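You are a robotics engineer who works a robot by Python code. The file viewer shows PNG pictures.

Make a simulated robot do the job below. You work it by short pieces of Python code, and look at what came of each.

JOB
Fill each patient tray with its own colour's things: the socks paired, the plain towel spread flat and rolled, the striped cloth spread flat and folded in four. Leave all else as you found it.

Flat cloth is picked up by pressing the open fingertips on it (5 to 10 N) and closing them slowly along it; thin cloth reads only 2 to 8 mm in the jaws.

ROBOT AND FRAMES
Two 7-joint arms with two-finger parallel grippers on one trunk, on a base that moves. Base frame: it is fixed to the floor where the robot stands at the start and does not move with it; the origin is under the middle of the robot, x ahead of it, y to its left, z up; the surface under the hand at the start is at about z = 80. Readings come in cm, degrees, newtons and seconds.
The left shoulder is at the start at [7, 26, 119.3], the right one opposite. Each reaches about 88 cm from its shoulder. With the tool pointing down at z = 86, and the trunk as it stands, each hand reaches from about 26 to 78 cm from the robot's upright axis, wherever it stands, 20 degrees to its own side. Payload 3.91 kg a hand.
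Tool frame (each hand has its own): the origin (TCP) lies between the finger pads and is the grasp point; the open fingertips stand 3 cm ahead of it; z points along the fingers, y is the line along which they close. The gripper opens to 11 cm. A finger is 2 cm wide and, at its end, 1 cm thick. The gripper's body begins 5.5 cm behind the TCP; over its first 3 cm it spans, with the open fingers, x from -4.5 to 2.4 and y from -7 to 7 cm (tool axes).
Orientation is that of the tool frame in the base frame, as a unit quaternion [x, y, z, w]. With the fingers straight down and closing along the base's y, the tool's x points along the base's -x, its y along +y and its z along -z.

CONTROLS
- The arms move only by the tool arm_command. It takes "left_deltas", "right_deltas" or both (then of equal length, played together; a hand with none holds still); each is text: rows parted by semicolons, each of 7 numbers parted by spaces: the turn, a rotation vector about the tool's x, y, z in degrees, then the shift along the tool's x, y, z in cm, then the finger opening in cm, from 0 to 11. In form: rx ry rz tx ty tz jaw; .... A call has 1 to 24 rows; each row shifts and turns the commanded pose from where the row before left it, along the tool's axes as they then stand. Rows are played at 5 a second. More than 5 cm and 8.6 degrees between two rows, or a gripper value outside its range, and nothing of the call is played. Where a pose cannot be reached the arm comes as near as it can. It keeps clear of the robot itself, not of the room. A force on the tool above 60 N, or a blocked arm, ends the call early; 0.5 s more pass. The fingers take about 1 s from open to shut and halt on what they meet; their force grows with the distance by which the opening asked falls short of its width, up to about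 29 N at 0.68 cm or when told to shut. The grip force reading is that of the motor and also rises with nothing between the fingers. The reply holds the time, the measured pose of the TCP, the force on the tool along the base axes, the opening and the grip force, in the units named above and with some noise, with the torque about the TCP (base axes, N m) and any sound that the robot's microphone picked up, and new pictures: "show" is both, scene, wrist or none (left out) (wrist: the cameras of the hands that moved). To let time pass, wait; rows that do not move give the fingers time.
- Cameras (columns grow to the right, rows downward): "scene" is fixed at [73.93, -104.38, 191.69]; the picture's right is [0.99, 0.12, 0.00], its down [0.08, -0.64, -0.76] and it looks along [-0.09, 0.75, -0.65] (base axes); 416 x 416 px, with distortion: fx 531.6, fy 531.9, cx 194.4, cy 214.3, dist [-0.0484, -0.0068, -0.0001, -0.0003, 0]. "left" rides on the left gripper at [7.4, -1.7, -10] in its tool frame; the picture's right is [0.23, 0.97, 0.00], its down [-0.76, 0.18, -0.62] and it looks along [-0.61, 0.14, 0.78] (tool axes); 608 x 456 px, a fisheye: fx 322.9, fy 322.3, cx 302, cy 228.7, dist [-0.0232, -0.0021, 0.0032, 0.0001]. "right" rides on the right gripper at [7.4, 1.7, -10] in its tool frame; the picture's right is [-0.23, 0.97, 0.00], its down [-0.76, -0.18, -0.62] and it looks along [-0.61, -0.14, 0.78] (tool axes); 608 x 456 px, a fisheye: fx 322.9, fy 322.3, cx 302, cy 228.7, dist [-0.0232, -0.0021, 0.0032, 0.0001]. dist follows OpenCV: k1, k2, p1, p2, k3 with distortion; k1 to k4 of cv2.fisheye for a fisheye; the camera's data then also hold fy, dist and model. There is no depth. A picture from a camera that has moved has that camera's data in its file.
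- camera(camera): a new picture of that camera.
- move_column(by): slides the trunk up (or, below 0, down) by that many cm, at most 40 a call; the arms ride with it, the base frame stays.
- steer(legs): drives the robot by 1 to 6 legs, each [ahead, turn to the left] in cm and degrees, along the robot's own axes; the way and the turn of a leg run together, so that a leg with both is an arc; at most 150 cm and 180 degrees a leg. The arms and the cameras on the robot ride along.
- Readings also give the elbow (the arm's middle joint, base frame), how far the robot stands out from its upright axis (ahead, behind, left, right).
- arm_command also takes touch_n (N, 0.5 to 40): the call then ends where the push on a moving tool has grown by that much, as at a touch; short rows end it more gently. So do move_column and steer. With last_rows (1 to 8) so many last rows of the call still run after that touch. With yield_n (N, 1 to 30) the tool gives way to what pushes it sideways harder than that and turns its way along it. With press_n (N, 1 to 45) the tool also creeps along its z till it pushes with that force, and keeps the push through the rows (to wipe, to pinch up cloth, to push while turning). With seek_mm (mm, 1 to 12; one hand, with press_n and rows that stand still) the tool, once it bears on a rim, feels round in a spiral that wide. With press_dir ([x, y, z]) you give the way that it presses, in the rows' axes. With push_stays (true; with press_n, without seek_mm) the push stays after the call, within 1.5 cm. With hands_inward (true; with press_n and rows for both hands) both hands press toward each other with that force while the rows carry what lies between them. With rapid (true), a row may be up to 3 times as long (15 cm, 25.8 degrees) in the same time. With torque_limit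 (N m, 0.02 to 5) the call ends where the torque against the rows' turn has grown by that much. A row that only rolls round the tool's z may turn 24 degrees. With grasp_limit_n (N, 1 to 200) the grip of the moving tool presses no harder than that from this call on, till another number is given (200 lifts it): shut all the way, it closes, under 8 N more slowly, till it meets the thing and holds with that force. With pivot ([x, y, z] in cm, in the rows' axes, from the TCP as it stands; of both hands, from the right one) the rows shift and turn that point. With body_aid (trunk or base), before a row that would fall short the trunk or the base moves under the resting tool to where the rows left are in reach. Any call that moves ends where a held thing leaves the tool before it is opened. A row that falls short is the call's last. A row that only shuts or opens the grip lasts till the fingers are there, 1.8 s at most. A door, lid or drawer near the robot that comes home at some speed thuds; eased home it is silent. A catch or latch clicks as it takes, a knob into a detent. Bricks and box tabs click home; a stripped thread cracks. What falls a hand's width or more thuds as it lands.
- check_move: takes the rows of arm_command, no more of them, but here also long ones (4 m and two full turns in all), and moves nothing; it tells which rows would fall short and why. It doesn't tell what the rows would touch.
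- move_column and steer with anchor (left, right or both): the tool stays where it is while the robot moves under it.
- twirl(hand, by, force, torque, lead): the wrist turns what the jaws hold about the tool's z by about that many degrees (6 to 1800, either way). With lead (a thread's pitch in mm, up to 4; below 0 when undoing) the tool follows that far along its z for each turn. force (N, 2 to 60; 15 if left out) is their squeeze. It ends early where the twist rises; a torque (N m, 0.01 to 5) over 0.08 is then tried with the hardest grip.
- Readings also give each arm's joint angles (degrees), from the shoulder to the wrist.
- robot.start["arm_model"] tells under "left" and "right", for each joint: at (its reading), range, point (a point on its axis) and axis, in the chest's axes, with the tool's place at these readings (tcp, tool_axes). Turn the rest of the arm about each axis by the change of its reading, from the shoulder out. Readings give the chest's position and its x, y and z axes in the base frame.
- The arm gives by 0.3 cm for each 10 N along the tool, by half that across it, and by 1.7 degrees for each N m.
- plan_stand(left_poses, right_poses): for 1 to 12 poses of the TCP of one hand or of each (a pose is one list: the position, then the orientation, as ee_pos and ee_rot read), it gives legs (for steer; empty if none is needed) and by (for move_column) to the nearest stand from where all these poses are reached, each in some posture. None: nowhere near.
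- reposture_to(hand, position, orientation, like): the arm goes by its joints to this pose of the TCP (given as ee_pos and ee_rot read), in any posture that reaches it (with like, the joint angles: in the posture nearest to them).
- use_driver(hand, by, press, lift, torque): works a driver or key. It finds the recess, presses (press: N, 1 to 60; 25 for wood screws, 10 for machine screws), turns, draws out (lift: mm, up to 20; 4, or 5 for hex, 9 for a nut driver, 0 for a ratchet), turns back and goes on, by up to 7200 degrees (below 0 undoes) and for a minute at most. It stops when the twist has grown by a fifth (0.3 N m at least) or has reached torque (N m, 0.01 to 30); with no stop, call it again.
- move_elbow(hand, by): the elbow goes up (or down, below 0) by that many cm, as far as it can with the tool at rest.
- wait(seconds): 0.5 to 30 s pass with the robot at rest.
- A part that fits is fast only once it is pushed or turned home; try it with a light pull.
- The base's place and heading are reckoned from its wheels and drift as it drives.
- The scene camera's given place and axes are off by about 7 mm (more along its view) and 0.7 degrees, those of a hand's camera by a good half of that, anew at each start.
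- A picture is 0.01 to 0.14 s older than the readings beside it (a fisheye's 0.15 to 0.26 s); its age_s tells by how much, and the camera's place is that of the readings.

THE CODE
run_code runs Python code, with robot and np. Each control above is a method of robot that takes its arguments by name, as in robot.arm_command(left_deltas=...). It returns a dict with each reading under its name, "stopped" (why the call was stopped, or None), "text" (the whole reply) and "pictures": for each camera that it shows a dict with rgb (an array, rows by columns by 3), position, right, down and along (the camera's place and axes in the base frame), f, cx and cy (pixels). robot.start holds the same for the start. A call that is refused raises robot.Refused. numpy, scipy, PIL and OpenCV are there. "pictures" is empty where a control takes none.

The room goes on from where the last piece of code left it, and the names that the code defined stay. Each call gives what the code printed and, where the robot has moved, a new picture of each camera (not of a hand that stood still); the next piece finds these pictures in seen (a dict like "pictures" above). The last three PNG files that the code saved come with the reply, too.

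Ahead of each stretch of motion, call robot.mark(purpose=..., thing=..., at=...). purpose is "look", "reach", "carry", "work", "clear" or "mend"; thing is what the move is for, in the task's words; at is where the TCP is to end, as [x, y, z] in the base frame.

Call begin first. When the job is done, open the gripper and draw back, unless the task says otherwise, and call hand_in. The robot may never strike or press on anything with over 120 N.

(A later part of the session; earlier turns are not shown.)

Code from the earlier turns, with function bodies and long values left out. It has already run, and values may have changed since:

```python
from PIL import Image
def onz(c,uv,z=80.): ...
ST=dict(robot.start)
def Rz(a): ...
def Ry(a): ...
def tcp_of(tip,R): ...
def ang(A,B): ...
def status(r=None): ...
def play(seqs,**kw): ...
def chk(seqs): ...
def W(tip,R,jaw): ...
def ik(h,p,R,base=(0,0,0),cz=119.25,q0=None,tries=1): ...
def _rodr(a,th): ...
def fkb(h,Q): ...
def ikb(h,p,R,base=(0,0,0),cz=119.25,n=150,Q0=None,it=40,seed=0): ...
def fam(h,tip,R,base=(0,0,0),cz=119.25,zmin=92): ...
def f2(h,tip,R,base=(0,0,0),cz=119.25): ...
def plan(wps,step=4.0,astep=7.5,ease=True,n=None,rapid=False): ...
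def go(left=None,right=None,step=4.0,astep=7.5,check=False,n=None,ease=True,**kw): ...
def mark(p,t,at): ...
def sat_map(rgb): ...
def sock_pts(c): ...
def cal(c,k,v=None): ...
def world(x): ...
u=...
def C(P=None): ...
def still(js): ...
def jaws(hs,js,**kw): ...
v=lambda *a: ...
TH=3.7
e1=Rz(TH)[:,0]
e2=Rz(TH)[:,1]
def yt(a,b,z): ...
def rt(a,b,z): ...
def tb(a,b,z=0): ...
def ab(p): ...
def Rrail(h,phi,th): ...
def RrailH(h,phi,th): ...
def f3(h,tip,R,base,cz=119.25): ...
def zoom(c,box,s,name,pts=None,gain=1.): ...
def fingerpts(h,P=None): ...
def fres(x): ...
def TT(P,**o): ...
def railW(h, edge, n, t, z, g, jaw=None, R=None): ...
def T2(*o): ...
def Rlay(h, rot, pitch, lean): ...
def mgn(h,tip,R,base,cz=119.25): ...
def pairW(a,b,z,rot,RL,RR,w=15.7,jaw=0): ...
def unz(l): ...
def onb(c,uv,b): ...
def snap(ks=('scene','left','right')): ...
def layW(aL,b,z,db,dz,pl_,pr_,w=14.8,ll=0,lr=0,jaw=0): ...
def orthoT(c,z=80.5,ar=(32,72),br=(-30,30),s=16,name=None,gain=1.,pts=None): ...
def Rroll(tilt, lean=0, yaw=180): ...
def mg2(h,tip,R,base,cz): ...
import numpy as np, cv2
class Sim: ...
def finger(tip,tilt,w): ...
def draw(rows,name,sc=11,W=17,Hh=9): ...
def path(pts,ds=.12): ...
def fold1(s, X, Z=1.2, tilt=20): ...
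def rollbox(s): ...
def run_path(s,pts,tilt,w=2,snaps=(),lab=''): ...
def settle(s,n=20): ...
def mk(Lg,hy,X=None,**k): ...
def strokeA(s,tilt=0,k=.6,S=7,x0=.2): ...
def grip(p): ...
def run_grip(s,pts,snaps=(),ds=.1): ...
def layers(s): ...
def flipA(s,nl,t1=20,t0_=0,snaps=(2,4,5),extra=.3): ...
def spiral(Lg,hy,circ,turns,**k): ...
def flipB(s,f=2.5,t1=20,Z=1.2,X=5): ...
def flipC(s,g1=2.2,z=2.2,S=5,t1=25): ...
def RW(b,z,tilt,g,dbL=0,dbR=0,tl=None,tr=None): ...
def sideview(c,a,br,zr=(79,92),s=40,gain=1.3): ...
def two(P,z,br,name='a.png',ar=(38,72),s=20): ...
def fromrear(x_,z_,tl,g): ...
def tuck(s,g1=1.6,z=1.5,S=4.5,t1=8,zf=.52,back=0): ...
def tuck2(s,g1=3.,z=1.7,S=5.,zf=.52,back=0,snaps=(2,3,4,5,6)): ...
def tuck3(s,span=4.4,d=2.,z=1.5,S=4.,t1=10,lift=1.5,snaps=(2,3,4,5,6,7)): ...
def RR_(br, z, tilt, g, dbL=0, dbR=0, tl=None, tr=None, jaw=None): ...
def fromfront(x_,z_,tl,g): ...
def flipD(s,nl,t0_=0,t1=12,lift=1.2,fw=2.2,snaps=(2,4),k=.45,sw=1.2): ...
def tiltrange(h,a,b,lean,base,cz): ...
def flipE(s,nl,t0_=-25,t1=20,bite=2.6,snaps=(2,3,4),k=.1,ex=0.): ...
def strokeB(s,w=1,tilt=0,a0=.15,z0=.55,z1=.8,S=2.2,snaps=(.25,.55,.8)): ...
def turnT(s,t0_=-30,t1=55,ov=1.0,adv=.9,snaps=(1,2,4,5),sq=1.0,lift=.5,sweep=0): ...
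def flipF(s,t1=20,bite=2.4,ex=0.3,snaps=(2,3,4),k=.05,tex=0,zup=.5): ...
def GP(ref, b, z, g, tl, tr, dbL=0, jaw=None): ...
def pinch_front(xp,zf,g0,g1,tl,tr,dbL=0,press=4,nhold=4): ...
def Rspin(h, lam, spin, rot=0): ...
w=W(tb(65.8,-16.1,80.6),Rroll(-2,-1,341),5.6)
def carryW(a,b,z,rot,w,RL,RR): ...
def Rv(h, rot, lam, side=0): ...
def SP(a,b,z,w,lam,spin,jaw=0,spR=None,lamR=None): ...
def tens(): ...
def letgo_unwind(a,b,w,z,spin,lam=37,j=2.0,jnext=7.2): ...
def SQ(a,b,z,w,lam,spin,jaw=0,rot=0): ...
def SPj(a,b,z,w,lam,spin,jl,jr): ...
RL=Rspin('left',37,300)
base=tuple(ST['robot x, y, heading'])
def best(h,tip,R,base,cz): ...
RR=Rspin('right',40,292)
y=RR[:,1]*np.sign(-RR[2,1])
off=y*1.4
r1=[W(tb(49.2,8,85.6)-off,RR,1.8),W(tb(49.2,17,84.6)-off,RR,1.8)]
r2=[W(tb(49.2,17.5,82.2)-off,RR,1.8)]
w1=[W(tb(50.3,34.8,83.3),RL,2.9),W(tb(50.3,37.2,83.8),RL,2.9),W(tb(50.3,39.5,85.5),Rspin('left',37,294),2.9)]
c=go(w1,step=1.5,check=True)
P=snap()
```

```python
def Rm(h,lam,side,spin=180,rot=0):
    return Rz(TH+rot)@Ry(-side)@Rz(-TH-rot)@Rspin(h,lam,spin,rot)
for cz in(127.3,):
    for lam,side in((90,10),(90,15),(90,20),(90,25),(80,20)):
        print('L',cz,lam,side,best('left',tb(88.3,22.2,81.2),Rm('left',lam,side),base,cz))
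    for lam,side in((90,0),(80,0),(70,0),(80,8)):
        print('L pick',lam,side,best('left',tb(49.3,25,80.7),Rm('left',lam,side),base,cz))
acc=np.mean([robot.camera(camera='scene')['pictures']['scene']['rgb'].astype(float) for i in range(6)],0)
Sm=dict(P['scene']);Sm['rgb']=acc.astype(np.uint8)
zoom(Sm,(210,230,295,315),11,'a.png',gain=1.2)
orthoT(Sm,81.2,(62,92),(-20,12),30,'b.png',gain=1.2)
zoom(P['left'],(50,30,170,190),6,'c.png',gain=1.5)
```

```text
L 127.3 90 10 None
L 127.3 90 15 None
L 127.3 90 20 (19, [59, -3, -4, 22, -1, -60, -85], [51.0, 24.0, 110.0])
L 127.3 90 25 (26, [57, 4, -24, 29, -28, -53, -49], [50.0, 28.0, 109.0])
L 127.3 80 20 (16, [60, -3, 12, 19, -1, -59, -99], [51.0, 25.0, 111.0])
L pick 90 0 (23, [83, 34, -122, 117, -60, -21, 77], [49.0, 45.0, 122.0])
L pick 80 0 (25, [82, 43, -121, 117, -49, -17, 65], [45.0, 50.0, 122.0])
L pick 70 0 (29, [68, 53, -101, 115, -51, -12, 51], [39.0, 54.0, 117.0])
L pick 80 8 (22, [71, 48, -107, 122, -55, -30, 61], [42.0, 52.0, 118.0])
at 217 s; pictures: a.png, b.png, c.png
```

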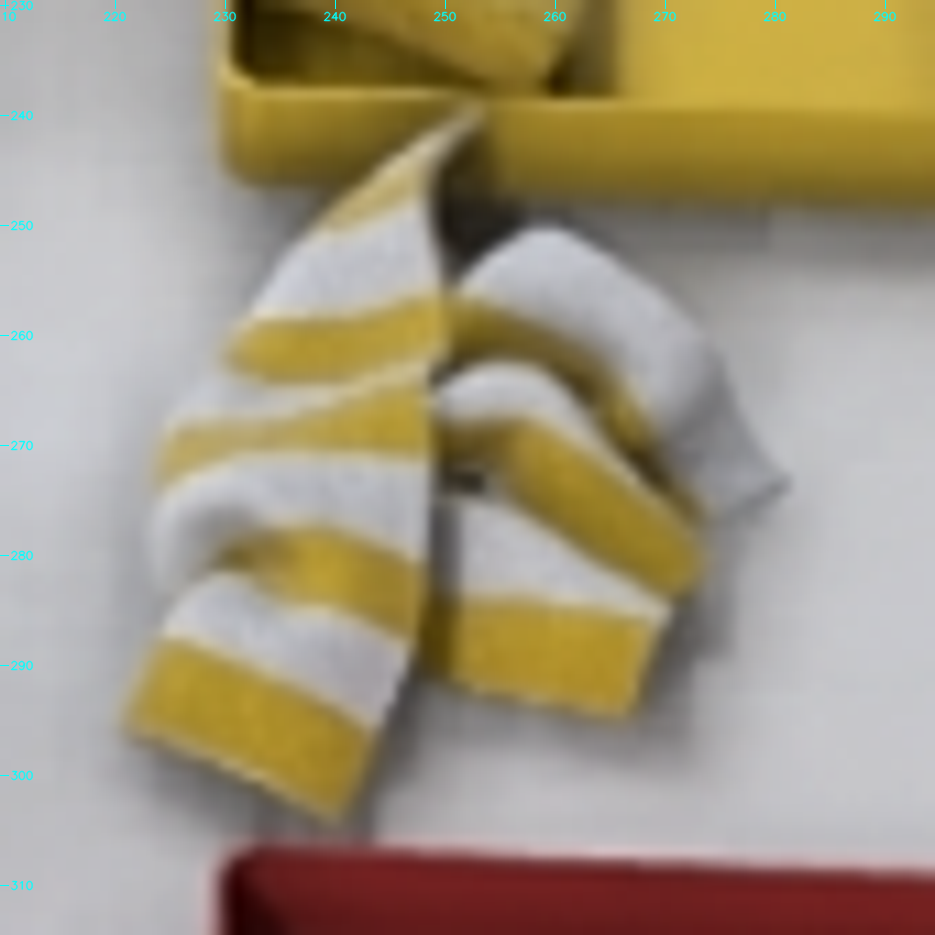

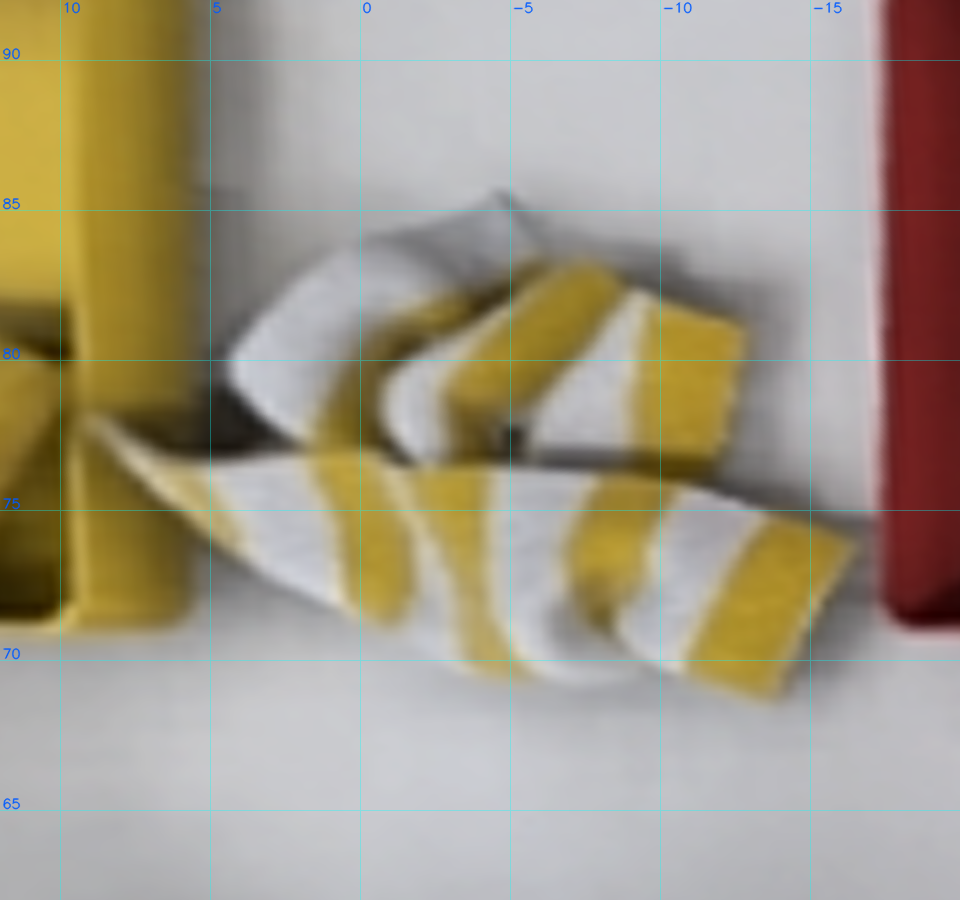

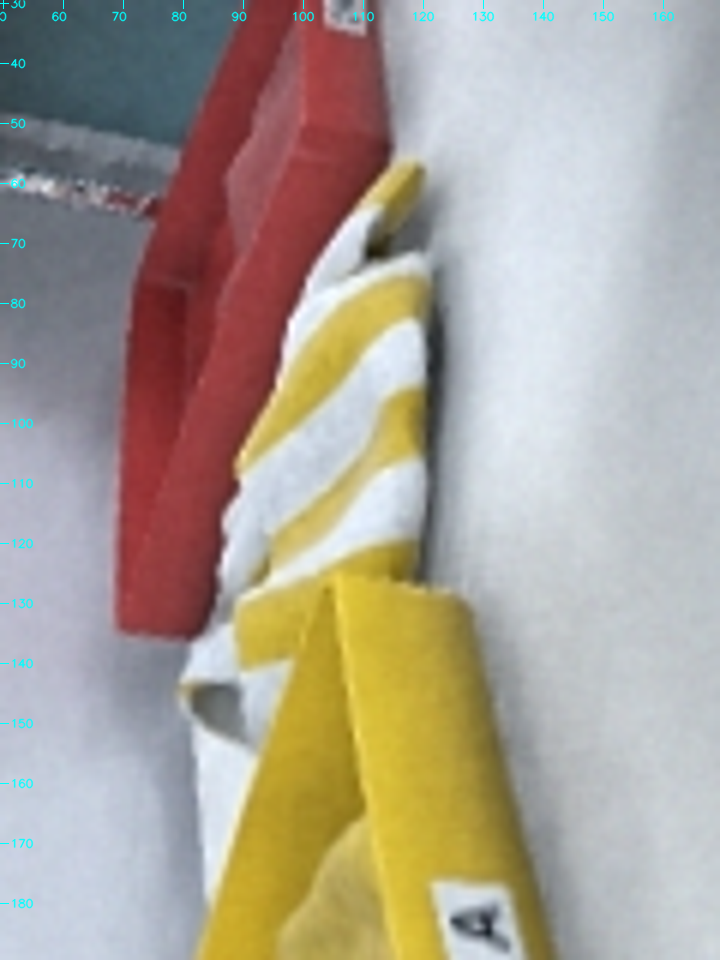

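```python
RLp=Rm('left',85,3)
lw=[W(tb(50.2,39.5,88),Rspin('left',44,280),4),W(tb(49.9,33,90),Rspin('left',62,235),7),W(tb(49.6,26.5,87.5),Rm('left',80,2,190),9.4),W(tb(49.6,25,84.6),RLp,9.4)]
rw=[W(tb(50.2,15.5,87.5),Rspin('right',43,286),1.8),W(tb(56,2,91),Rspin('right',58,245),2.5),W(tb(66,-10,92),Rm('right',74,8,195),3.5),W(tb(70.5,-13,91),Rm('right',80,12),4)]
c=go(lw,rw,step=5,astep=10,rapid=True,check=True)
if 'every row' in c['text']:
    mark('reach','yellow plain towel',W(tb(49.6,25,80.7),RLp,0)[0])
    go(lw,rw,step=5,astep=11,rapid=True);status();print(ab(ST['left_elbow']),ab(ST['right_elbow']))
    P=snap()
    orthoT(P['right'],81.5,(62,92),(-20,12),30,'b.png',gain=1.1)
    two(P,82,(8,42),'a.png',ar=(38,62),s=14)
```

```text
15 rows; every row is in reach
left tip [47.75 28.07 84.67] gap 9.39 F [-0.6, -0.6, 0.3] gripF 0.1 q [76.2, 43.2, -102.0, 124.1, -71.2, -21.9, 75.5]
right tip [71.32 -8.3  91.  ] gap 3.89 F [0.1, -0.4, 0.1] gripF 0.1 q [82.1, 25.6, -92.0, 89.4, -69.9, -13.3, 61.4]
t 220.3 stopped None base [10.76, -0.17, 5.3] chest z 127.23
[ 44.94  50.3  119.5 ] [ 53.91 -38.76 122.2 ]
at 220 s; pictures: scene, right, left, b.png, a.png
```

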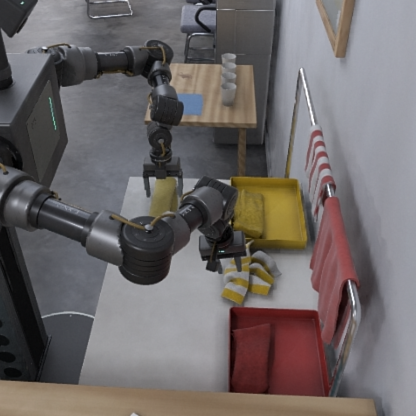

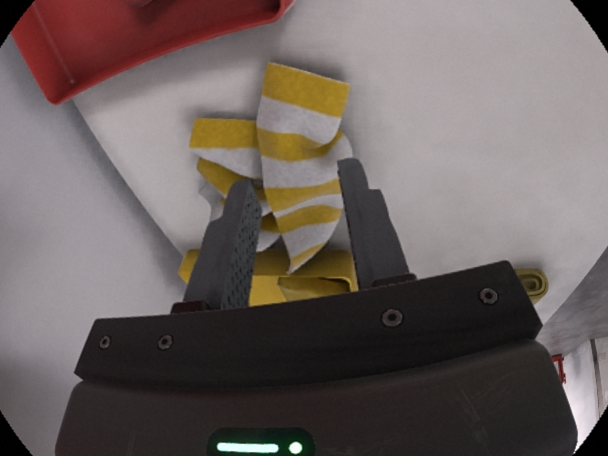

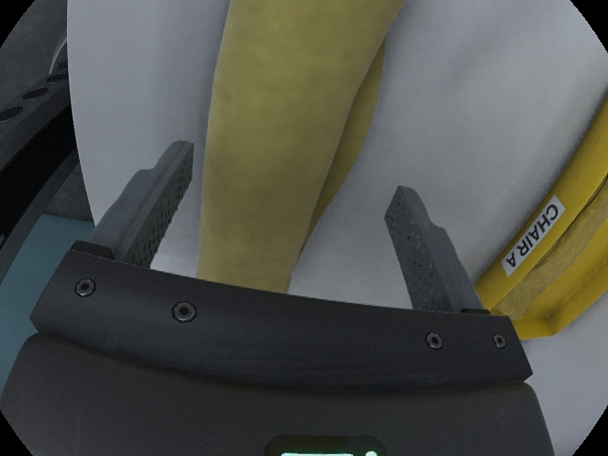

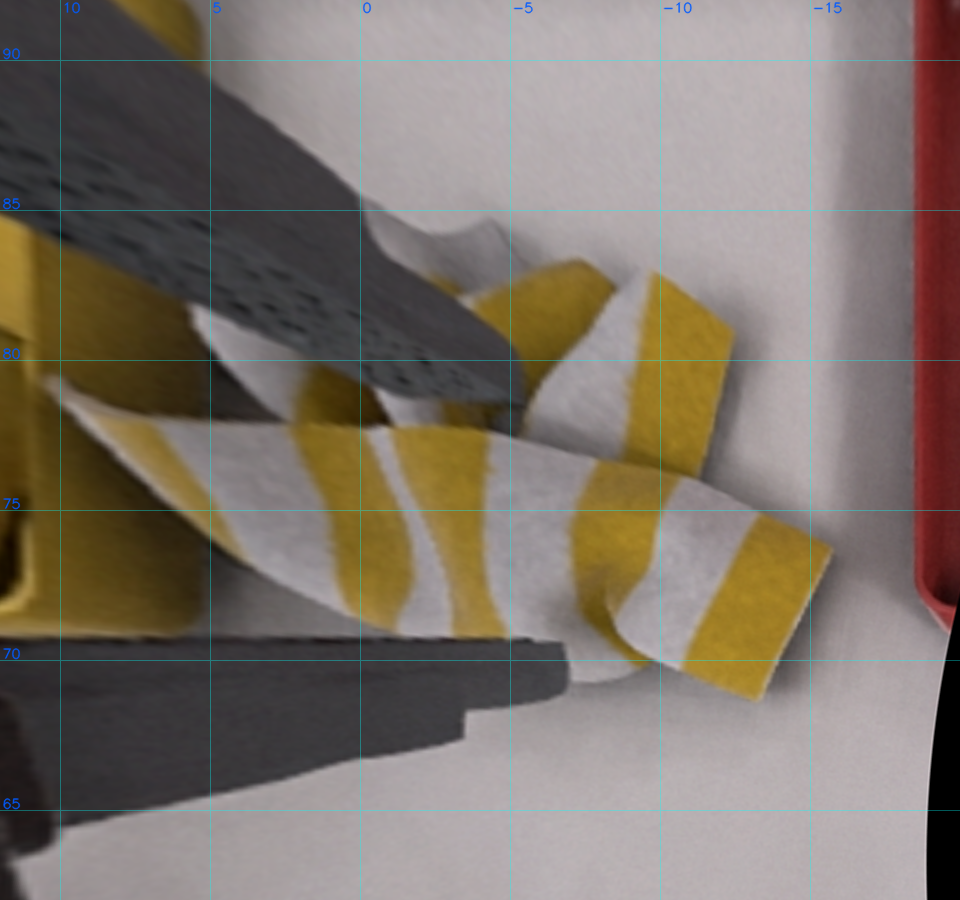

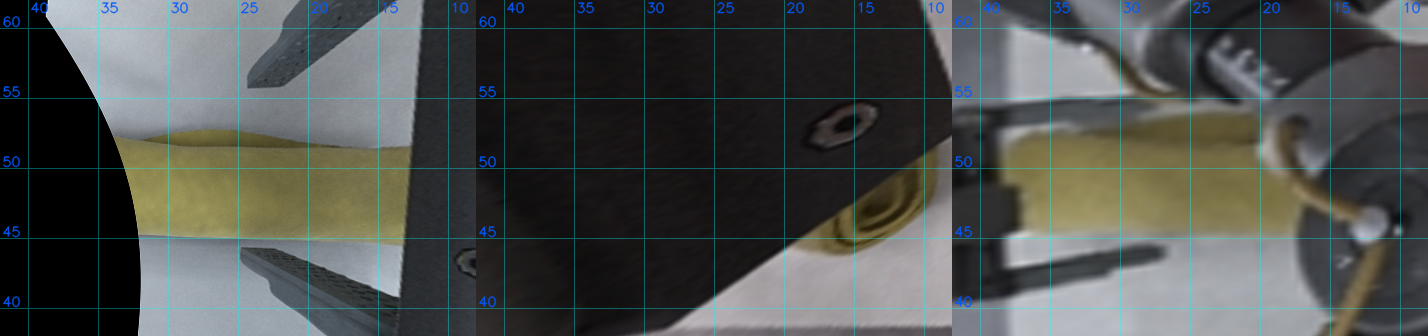

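```python
RLp=Rm('left',87,0)
mark('reach','yellow plain towel',W(tb(49.2,25,80.4),RLp,0)[0])
go([W(tb(49.2,25,82.2),RLp,9.6),W(tb(49.2,25,80.4),RLp,9.6)],step=2)
status()
jaws(['left'],[6,2.8])
status()
P=snap(('left',));Image.fromarray(P['left']['rgb']).save('a.png')
cw=[W(tb(50,25,86),Rm('left',87,2),2.8),W(tb(58,24.5,93),Rm('left',88,8),2.8),W(tb(76,23,94),Rm('left',90,18),2.8),W(tb(88,22.2,90),Rm('left',90,22),2.8)]
c=go(cw+[W(tb(89.3,22.2,86),Rm('left',90,22),2.8),W(tb(88.6,22.2,81.4),Rm('left',90,22),2.8)],check=True)
```

```text
left tip [47.44 28.19 80.34] gap 9.69 F [-0.4, -0.5, 0.5] gripF 0.1 q [71.7, 40.0, -103.5, 116.6, -70.3, -22.7, 72.2]
right tip [71.32 -8.31 90.99] gap 3.89 F [0.2, 0.0, 0.3] gripF 0.0 q [82.0, 25.6, -92.0, 89.5, -69.9, -13.4, 61.6]
t 221.5 stopped None base [10.76, -0.17, 5.3] chest z 127.23
left tip [47.53 28.23 80.39] gap 2.83 F [-0.7, -0.5, 1.2] gripF 4.3 q [71.7, 40.0, -103.4, 116.6, -70.4, -22.8, 72.2]
right tip [71.32 -8.31 90.99] gap 3.89 F [0.1, -0.1, 0.2] gripF 0.1 q [82.0, 25.6, -92.0, 89.5, -69.9, -13.4, 61.6]
t 225.7 stopped None base [10.76, -0.17, 5.3] chest z 127.23
15 rows; left hand would fall short: row 14 (row 14: joint 3 at its end (1 is at the shoulder); short by 0.5 cm and 0.0 degrees; another posture of the arm reaches the last pose; with body_aid the robot looks for a place from which the rows are in reach)
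at 226 s; pictures: scene, left, a.png
```

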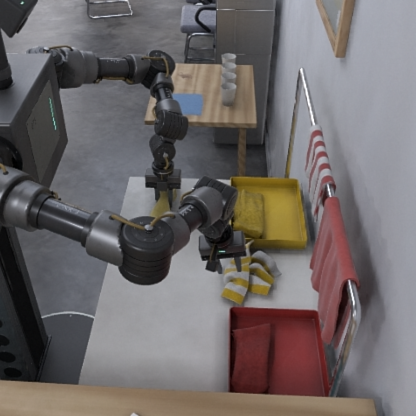

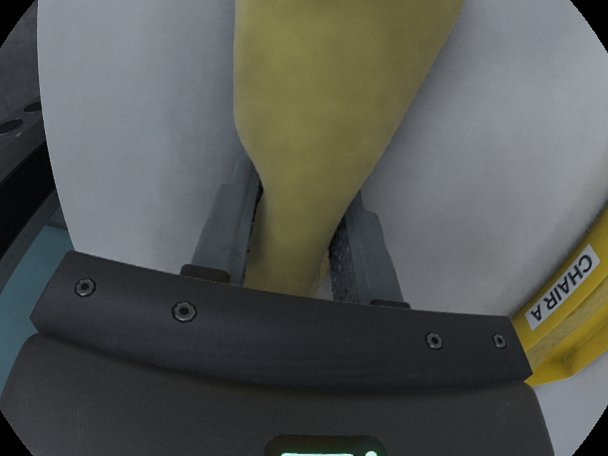

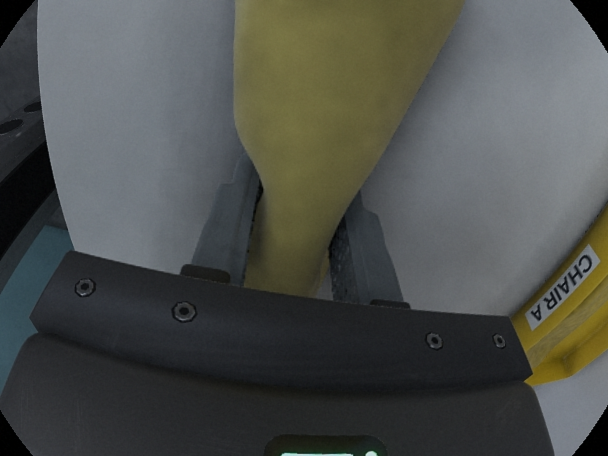

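```python
for sd in(25,27,29):
    Rt=Rm('left',90,sd)
    cw=[W(tb(50,25,86),Rm('left',87,2),2.8),W(tb(58,24.5,93),Rm('left',88,9),2.8),W(tb(76,23,94),Rm('left',90,20),2.8),W(tb(88,22.2,90),Rt,2.8)]
    c=go(cw+[W(tb(89.5,22.2,86),Rt,2.8),W(tb(88.8,22.2,81.3),Rt,2.8)],check=True)
    if 'every row' in c['text']:break
if 'every row' in c['text']:
    mark('carry','yellow plain towel',W(tb(88.8,22.2,81.3),Rt,0)[0])
    go(cw);status()
    P=snap();zoom(P['scene'],(200,130,330,270),7,'a.png',gain=1.1)
```

```text
15 rows; every row is in reach
STOPPED stopped in row 3 (left hand): the held thing left the tool; the commanded pose is now the measured one
left tip [49.59 28.16 87.94] gap 2.78 F [-0.4, -0.8, -0.2] gripF 2.8 q [86.6, 39.9, -109.0, 124.9, -70.1, -17.0, 80.8]
right tip [71.34 -8.28 90.97] gap 3.89 F [0.4, -0.3, 0.2] gripF 0.1 q [82.0, 25.6, -92.0, 89.5, -69.9, -13.4, 61.6]
t 226.8 stopped stopped in row 3 (left hand): the held thing left the tool; the commanded pose is now the measured one base [10.76, -0.17, 5.3] chest z 127.25
at 228 s; pictures: scene, left, a.png
```

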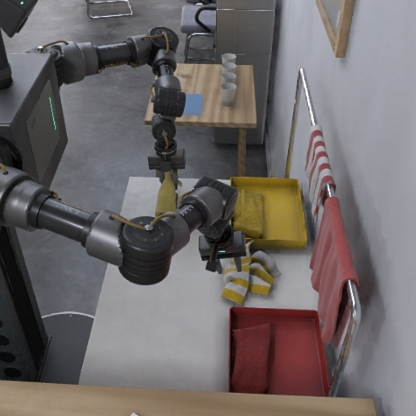

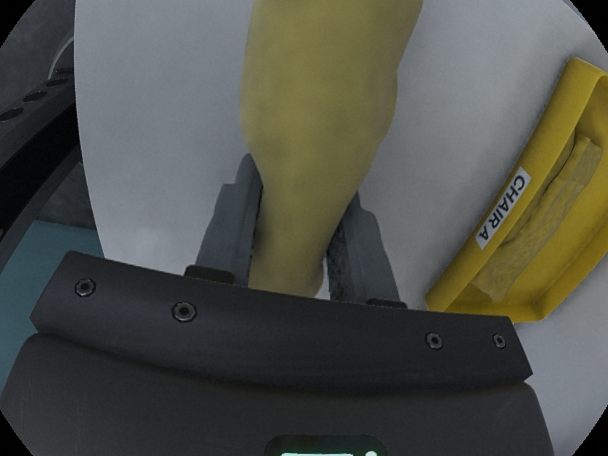

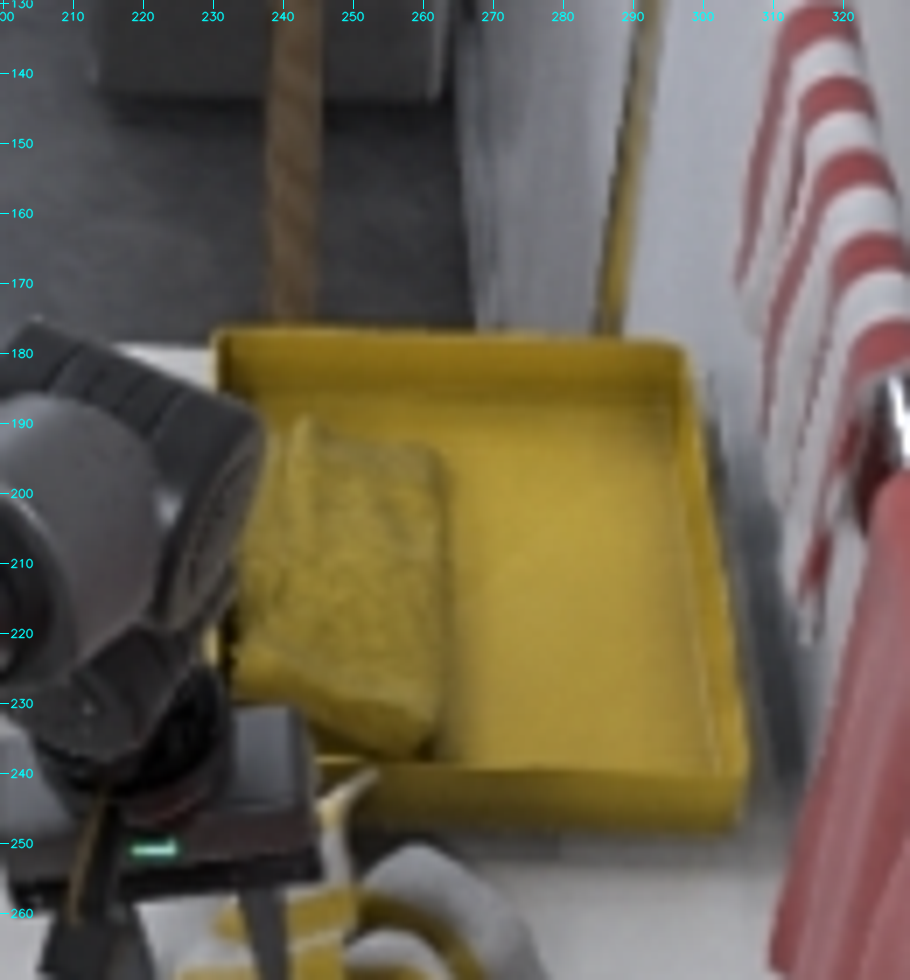

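```python
cw=[W(tb(53,24.9,90),Rm('left',87,5),2.2),W(tb(60,24.5,93),Rm('left',88,10),2.2),W(tb(76,23,94),Rm('left',90,20),2.2),W(tb(88,22.2,90),Rt,2.2)]
c=go(cw+[W(tb(89.5,22.2,86),Rt,2.2),W(tb(88.8,22.2,81.3),Rt,2.2)],check=True)
if 'every row' in c['text']:
    mark('carry','yellow plain towel',W(tb(88.8,22.2,81.3),Rt,0)[0])
    go(cw);status()
    P=snap();zoom(P['scene'],(200,130,330,270),7,'a.png',gain=1.1)
```

```text
13 rows; every row is in reach
left tip [86.35 27.8  90.06] gap 2.38 F [0.1, -0.6, 0.2] gripF 5.9 q [86.3, 9.9, -112.3, 42.6, -50.8, -0.6, 36.3]
right tip [71.33 -8.28 90.99] gap 3.89 F [0.6, -0.2, 0.0] gripF 0.0 q [82.1, 25.6, -91.9, 89.6, -70.0, -13.3, 61.6]
t 231.1 stopped None base [10.76, -0.17, 5.3] chest z 127.15
at 232 s; pictures: scene, left, a.png
```

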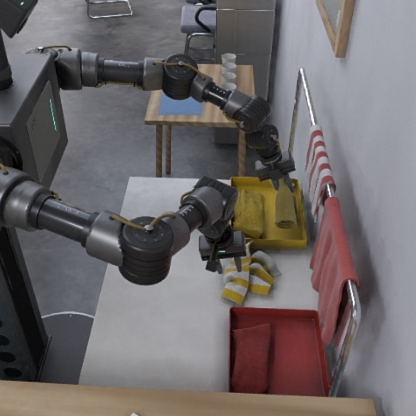

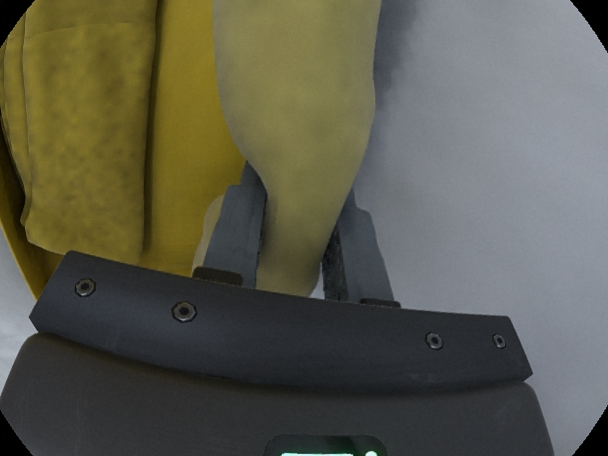

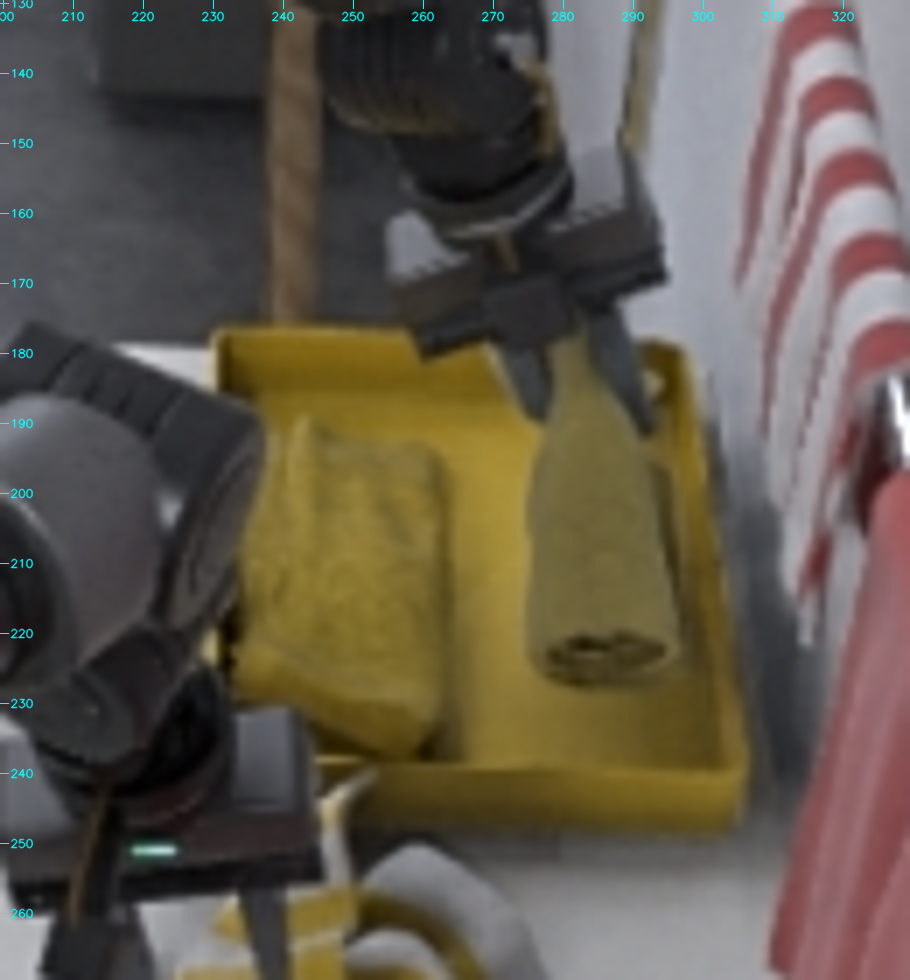

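```python
mark('carry','yellow plain towel',W(tb(88.4,22.2,81.5),Rt,0)[0])
go([W(tb(88.9,22.2,85),Rt,2.2),W(tb(88.4,22.2,81.5),Rt,2.2)],step=2.5);status()
ow=[W(tb(88.4,22.2,81.9),Rt,4.2),W(tb(88.2,22.2,82.5),Rt,5.8),W(tb(87.6,22.2,84.2),Rt,6.4),W(tb(86.0,22,88),Rt,6.4)]
hw=[W(tb(80,15,92),Rm('left',85,18),5),W(tb(74,7,91.5),Rm('left',80,12),4)]
c=go(ow+hw,check=True)
if 'every row' in c['text']:
    mark('clear','yellow plain towel',ow[-1][0])
    go(ow[:3],n=5,ease=False)
    mark('reach','yellow striped cloth',hw[-1][0])
    go(ow[3:]+hw);status()
    P=snap();zoom(P['scene'],(200,130,330,270),7,'a.png',gain=1.1)
    Image.fromarray(np.hstack([orthoT(P['left'],82,(62,92),(-20,12),26,gain=1.4),orthoT(P['right'],82,(62,92),(-20,12),26,gain=1.1)])).save('b.png')
```

```text
left tip [86.74 27.85 81.57] gap 2.38 F [0.3, -0.8, 1.3] gripF 5.3 q [74.7, -1.7, -124.5, 15.1, -40.9, 13.9, 34.7]
right tip [71.31 -8.31 91.01] gap 3.89 F [0.5, 0.0, 0.1] gripF 0.0 q [81.9, 25.6, -92.0, 89.4, -69.8, -13.4, 61.5]
t 233.7 stopped None base [10.76, -0.17, 5.3] chest z 127.33
9 rows; every row is in reach
left tip [73.49 11.78 91.48] gap 4.16 F [-0.3, -0.8, 0.0] gripF 0.1 q [87.4, 10.4, -101.2, 72.4, -63.3, -4.4, 59.2]
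right tip [71.32 -8.27 90.99] gap 3.89 F [0.7, -0.3, 0.2] gripF 0.1 q [82.0, 25.6, -91.9, 89.5, -69.9, -13.4, 61.6]
t 237.1 stopped None base [10.76, -0.17, 5.3] chest z 127.22
at 237 s; pictures: scene, left, a.png, b.png
```

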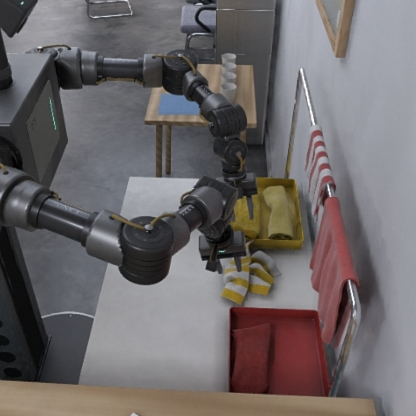

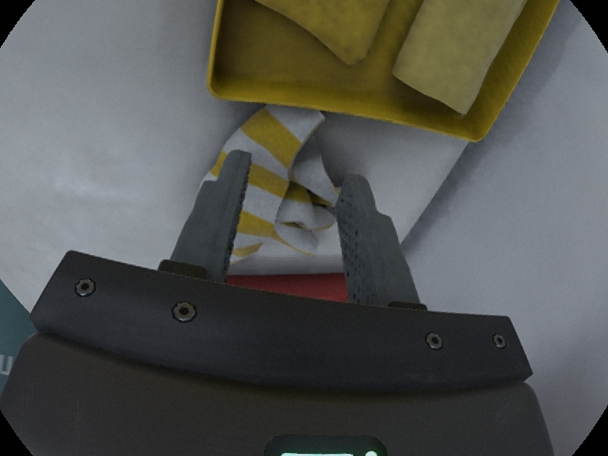

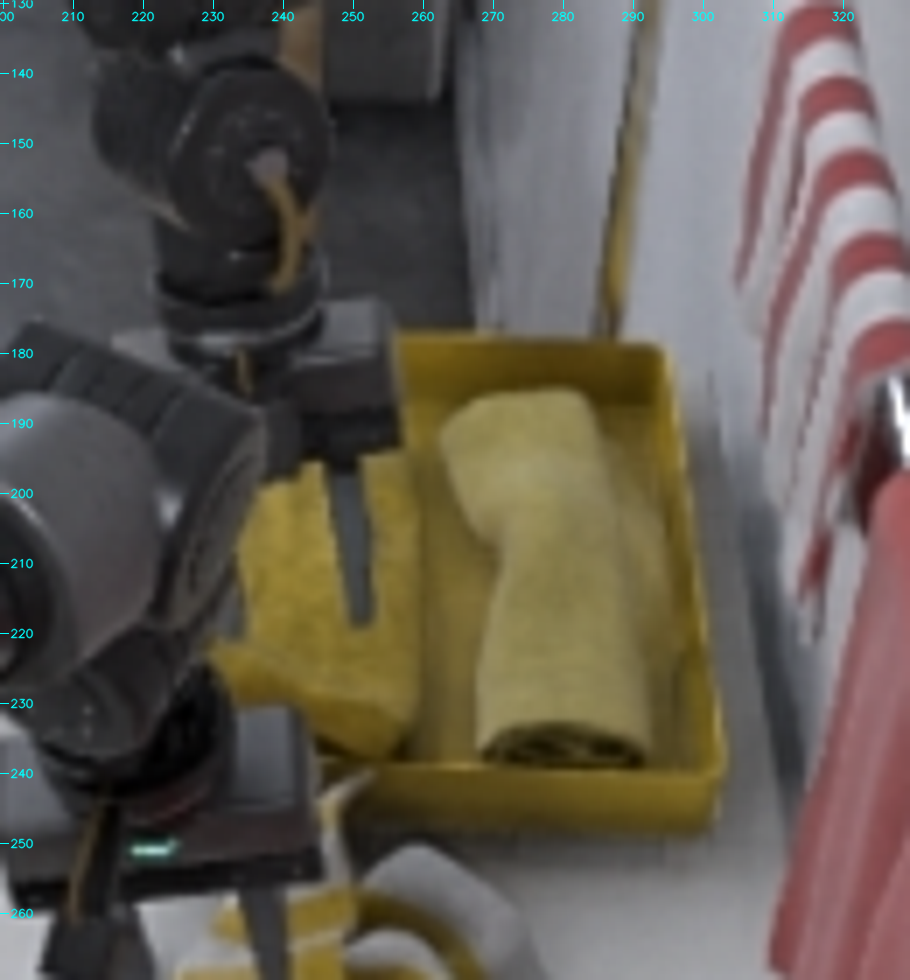

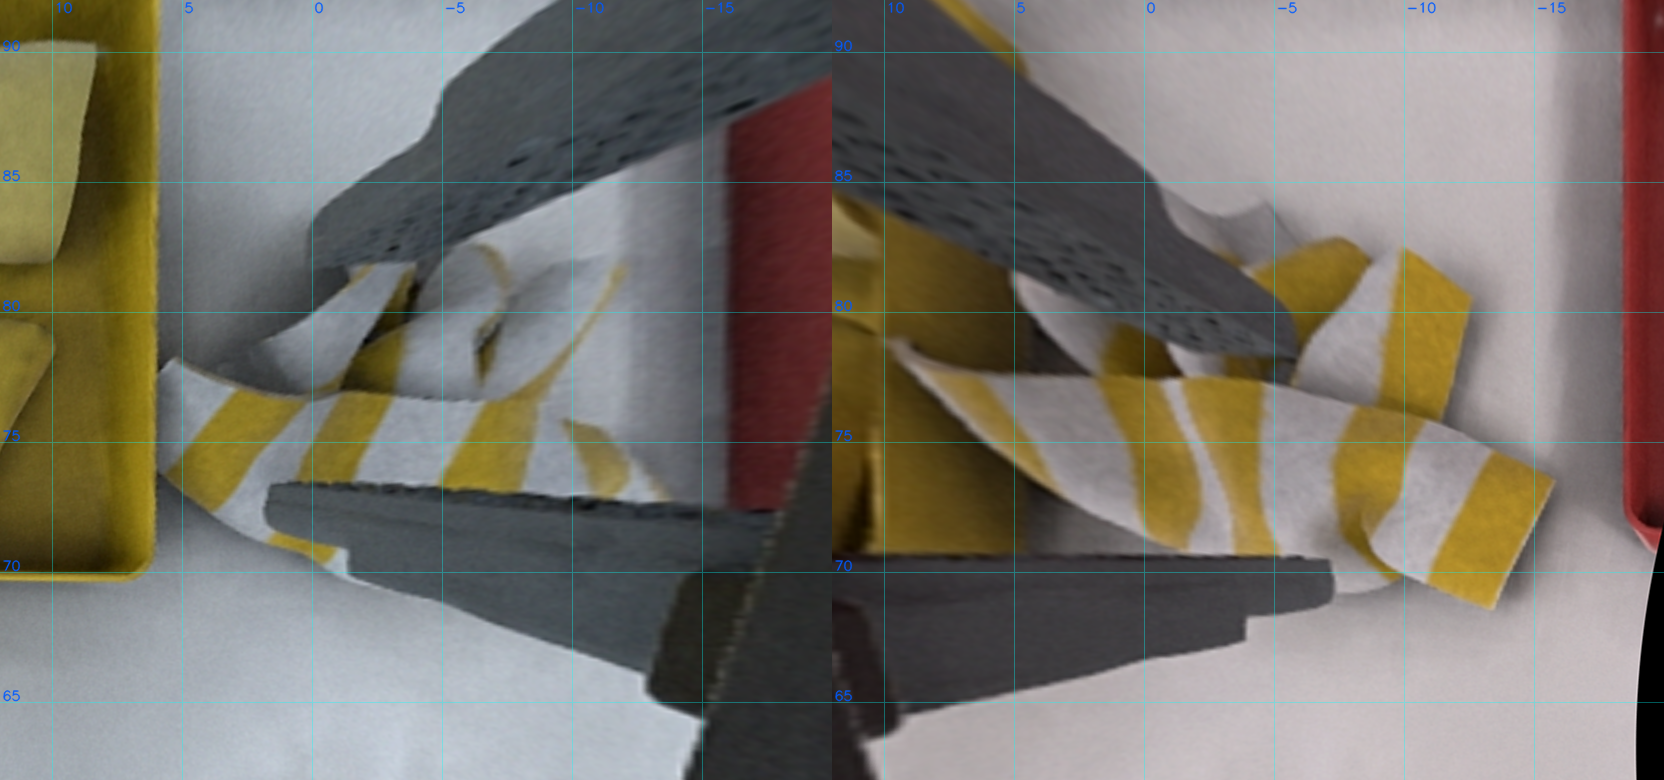

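```python
acc=np.mean([robot.camera(camera='scene')['pictures']['scene']['rgb'].astype(float) for i in range(4)],0)
Sm=dict(P['scene']);Sm['rgb']=acc.astype(np.uint8)
Image.fromarray(np.hstack([orthoT(Sm,82.3,(66,98),(2,42),22,gain=1.15),orthoT(P['left'],82.3,(66,98),(2,42),22,gain=1.5)])).save('a.png')
zoom(P['left'],(200,80,380,290),5,'b.png',gain=1.6)
zoom(P['right'],(180,50,370,300),4,'c.png',gain=1.2)
```

```text
at 237 s; pictures: a.png, b.png, c.png
```

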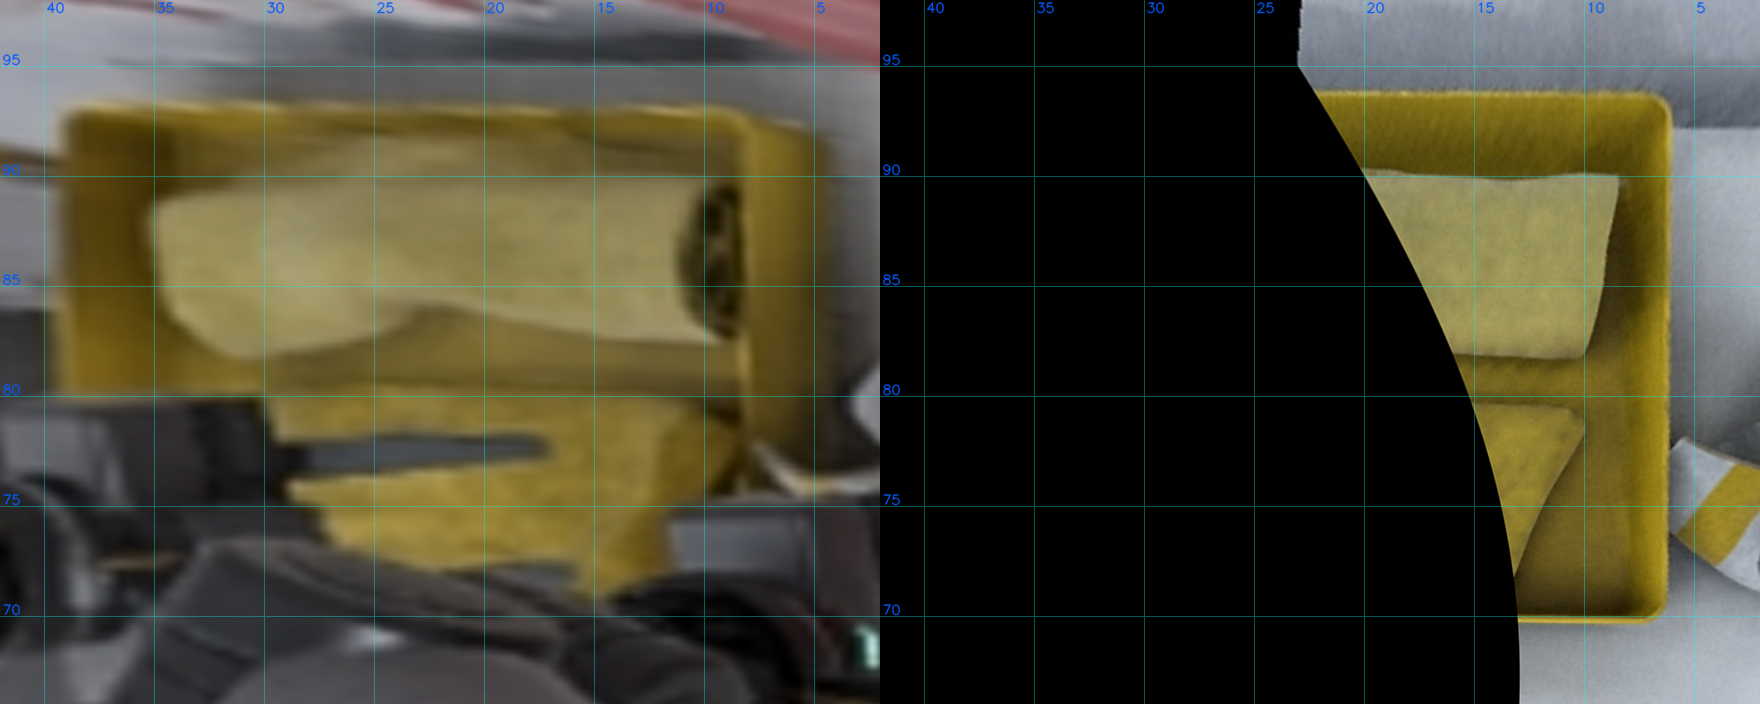

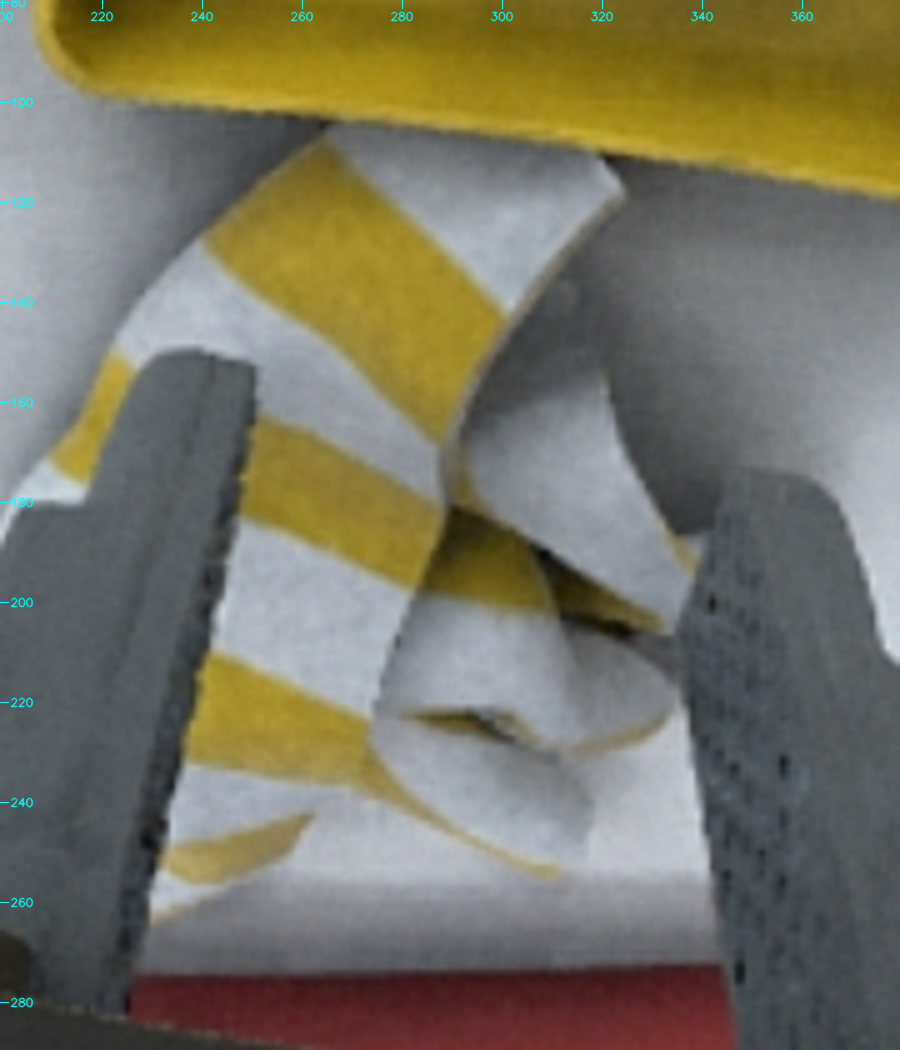

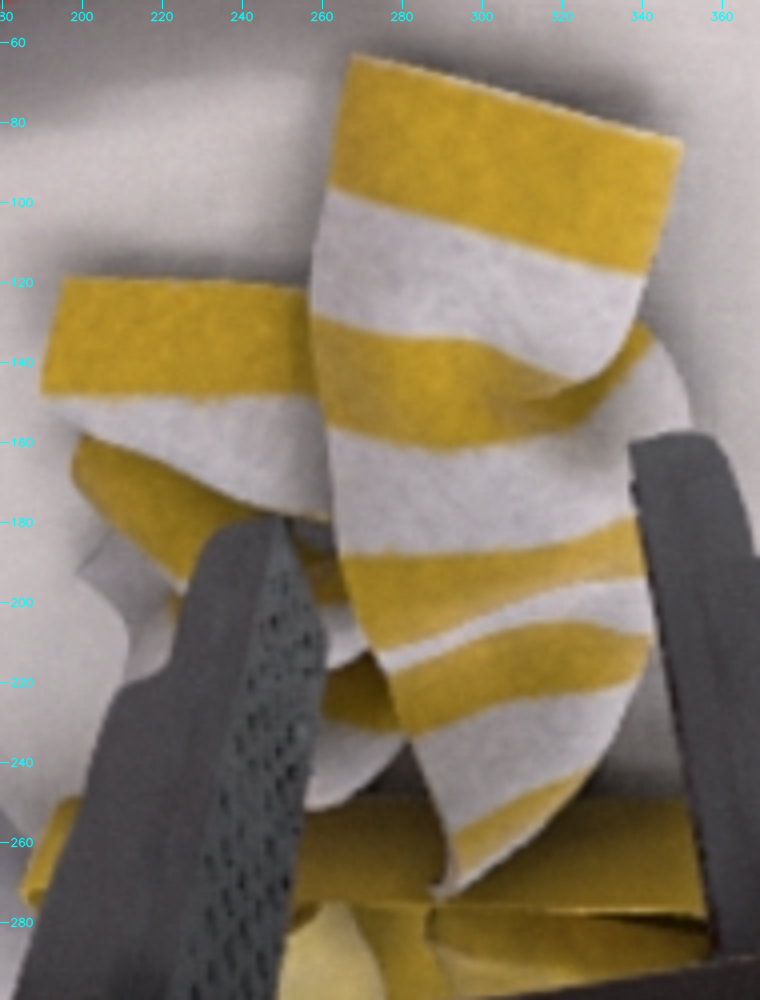

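```python
P['scene']=Sm
for n,o in dict(A=dict(left=(324.5,118.5),right=(287,272),scene=(253,239)),
  A1=dict(left=(301,142.5),right=(293,258)),
  A2=dict(left=(288.5,169),right=(291.5,255)),
  A3=dict(left=(288.5,182),right=(282,233)),
  A4=dict(left=(283,197.5),right=(276.5,218)),
  A5=dict(left=(274,223),right=(273,212)),
  A6=dict(left=(275,232),right=(264.5,187)),
  B=dict(right=(267.5,63),scene=(240.3,304.5)),
  B1=dict(right=(261.5,96),scene=(243.8,296)),
  B2=dict(right=(257.5,128),scene=(247.3,288)),
  B3=dict(right=(261,156),scene=(248,281)),
  B4=dict(right=(264.5,187),scene=(248.7,271.5)),
  F=dict(right=(350,85),scene=(220.7,295.3)),
  F1=dict(right=(340.5,118),scene=(224.5,287)),
  C=dict(right=(195.5,119),scene=(266.7,295),left=(313,255)),
  C1=dict(right=(189.5,148),scene=(270.3,285)),
  D=dict(right=(199,192.5),scene=(281.3,273.5))).items():
    print(n,TT(P,**o))
print('rim',ab(onz(P['left'],(300,108),84.1)),ab(onz(P['left'],(225,98.5),84.1)))
```

```text
A (array([77.7 ,  6.28, 83.81]), [0.17, 0.09, 0.08])
A1 (array([76.54,  3.95, 83.53]), [0.02, 0.02])
A2 (array([75.97,  2.12, 84.39]), [0.1, 0.1])
A3 (array([ 7.655e+01, -5.000e-02,  8.337e+01]), [0.09, 0.09])
A4 (array([76.54, -1.99, 83.17]), [0.11, 0.11])
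A5 (array([76.  , -4.  , 84.27]), [0.12, 0.12])
A6 (array([76.41, -6.12, 83.47]), [0.02, 0.02])
B (array([ 74.17, -15.17,  79.67]), [0.22, 0.22])
B1 (array([ 75.05, -13.03,  80.74]), [0.19, 0.19])
B2 (array([ 75.96, -10.7 ,  81.44]), [0.17, 0.17])
B3 (array([76.15, -8.63, 82.17]), [0.27, 0.27])
B4 (array([76.23, -6.5 , 83.63]), [0.18, 0.18])
F (array([ 68.72, -12.39,  79.74]), [0.07, 0.07])
F1 (array([ 69.7 , -10.28,  80.85]), [0.08, 0.08])
C (array([ 81.49, -12.49,  81.28]), [0.43, 0.54, 0.78])
C1 (array([ 82.11, -10.32,  82.42]), [0.04, 0.04])
D (array([85.88, -3.18, 79.92]), [0.24, 0.24])
rim [[75.62  7.02 84.1 ]] [[70.93  7.22 84.1 ]]
at 237 s; pictures: none, as the robot has not moved
```

```python
for z in(80.4,81):print(z,[ab(onz(P['right'],u,z)).tolist() for u in((267.5,63),(261.5,96),(350,85))])
Bc=onz(P['right'],(267.5,63),80.6);Fc=onz(P['right'],(350,85),80.6)
u=(Bc-Fc);u/=np.linalg.norm(u);rotB=np.degrees(np.arctan2(u@e2,u@e1));w=Rz(90)@u
pc=Bc-u*1.15+w*1.3;print(rotB,ab(pc))
RA=Rm('left',90,3,rot=-12);RB=Rm('right',90,0,rot=rotB)
lw=[W(tb(76.3,5.0,87),RA,4.6),W(tb(76.5,5.0,84.8),RA,4.6)]
rw=[W(pc+v(0,0,5),RB,3.2),W(pc+v(0,0,2.0),RB,3.2)]
c=go(lw+[W(tb(76.5,5.0,82.4),RA,4.6)],rw+[W(pc-v(0,0,.4),RB,3.2)],check=True)
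if 'every row' in c['text']:
    mark('reach','yellow striped cloth',W(tb(76.5,5.0,82.4),RA,4.6)[0])
    go(lw,rw,step=3);status()
    P=snap()
    Image.fromarray(np.hstack([zoom(P['left'],(170,60,430,290),3,None,gain=1.6),zoom(P['right'],(170,60,430,290),3,None,gain=1.2)])).save('a.png')
    orthoT(P['right'],80.6,(66,82),(-21,-5),45,'b.png',gain=1.1,pts=[ab(pc)])
```

```text
80.4 [[[74.11, -15.29, 80.4]], [[75.36, -12.72, 80.4]], [[68.72, -12.68, 80.4]]]
81 [[[73.89, -15.49, 81.0]], [[75.1, -12.99, 81.0]], [[68.66, -12.96, 81.0]]]
Traceback (most recent call last):
  File "code106", line 3, in <module>
    u=(Bc-Fc);u/=np.linalg.norm(u);rotB=np.degrees(np.arctan2(u@e2,u@e1));w=Rz(90)@u
                                                                            ~~~~~~^~
ValueError: matmul: Input operand 1 has a mismatch in its core dimension 0, with gufunc signature (n?,k),(k,m?)->(n?,m?) (size 1 is different from 3)
at 237 s; pictures: none, as the robot has not moved
```

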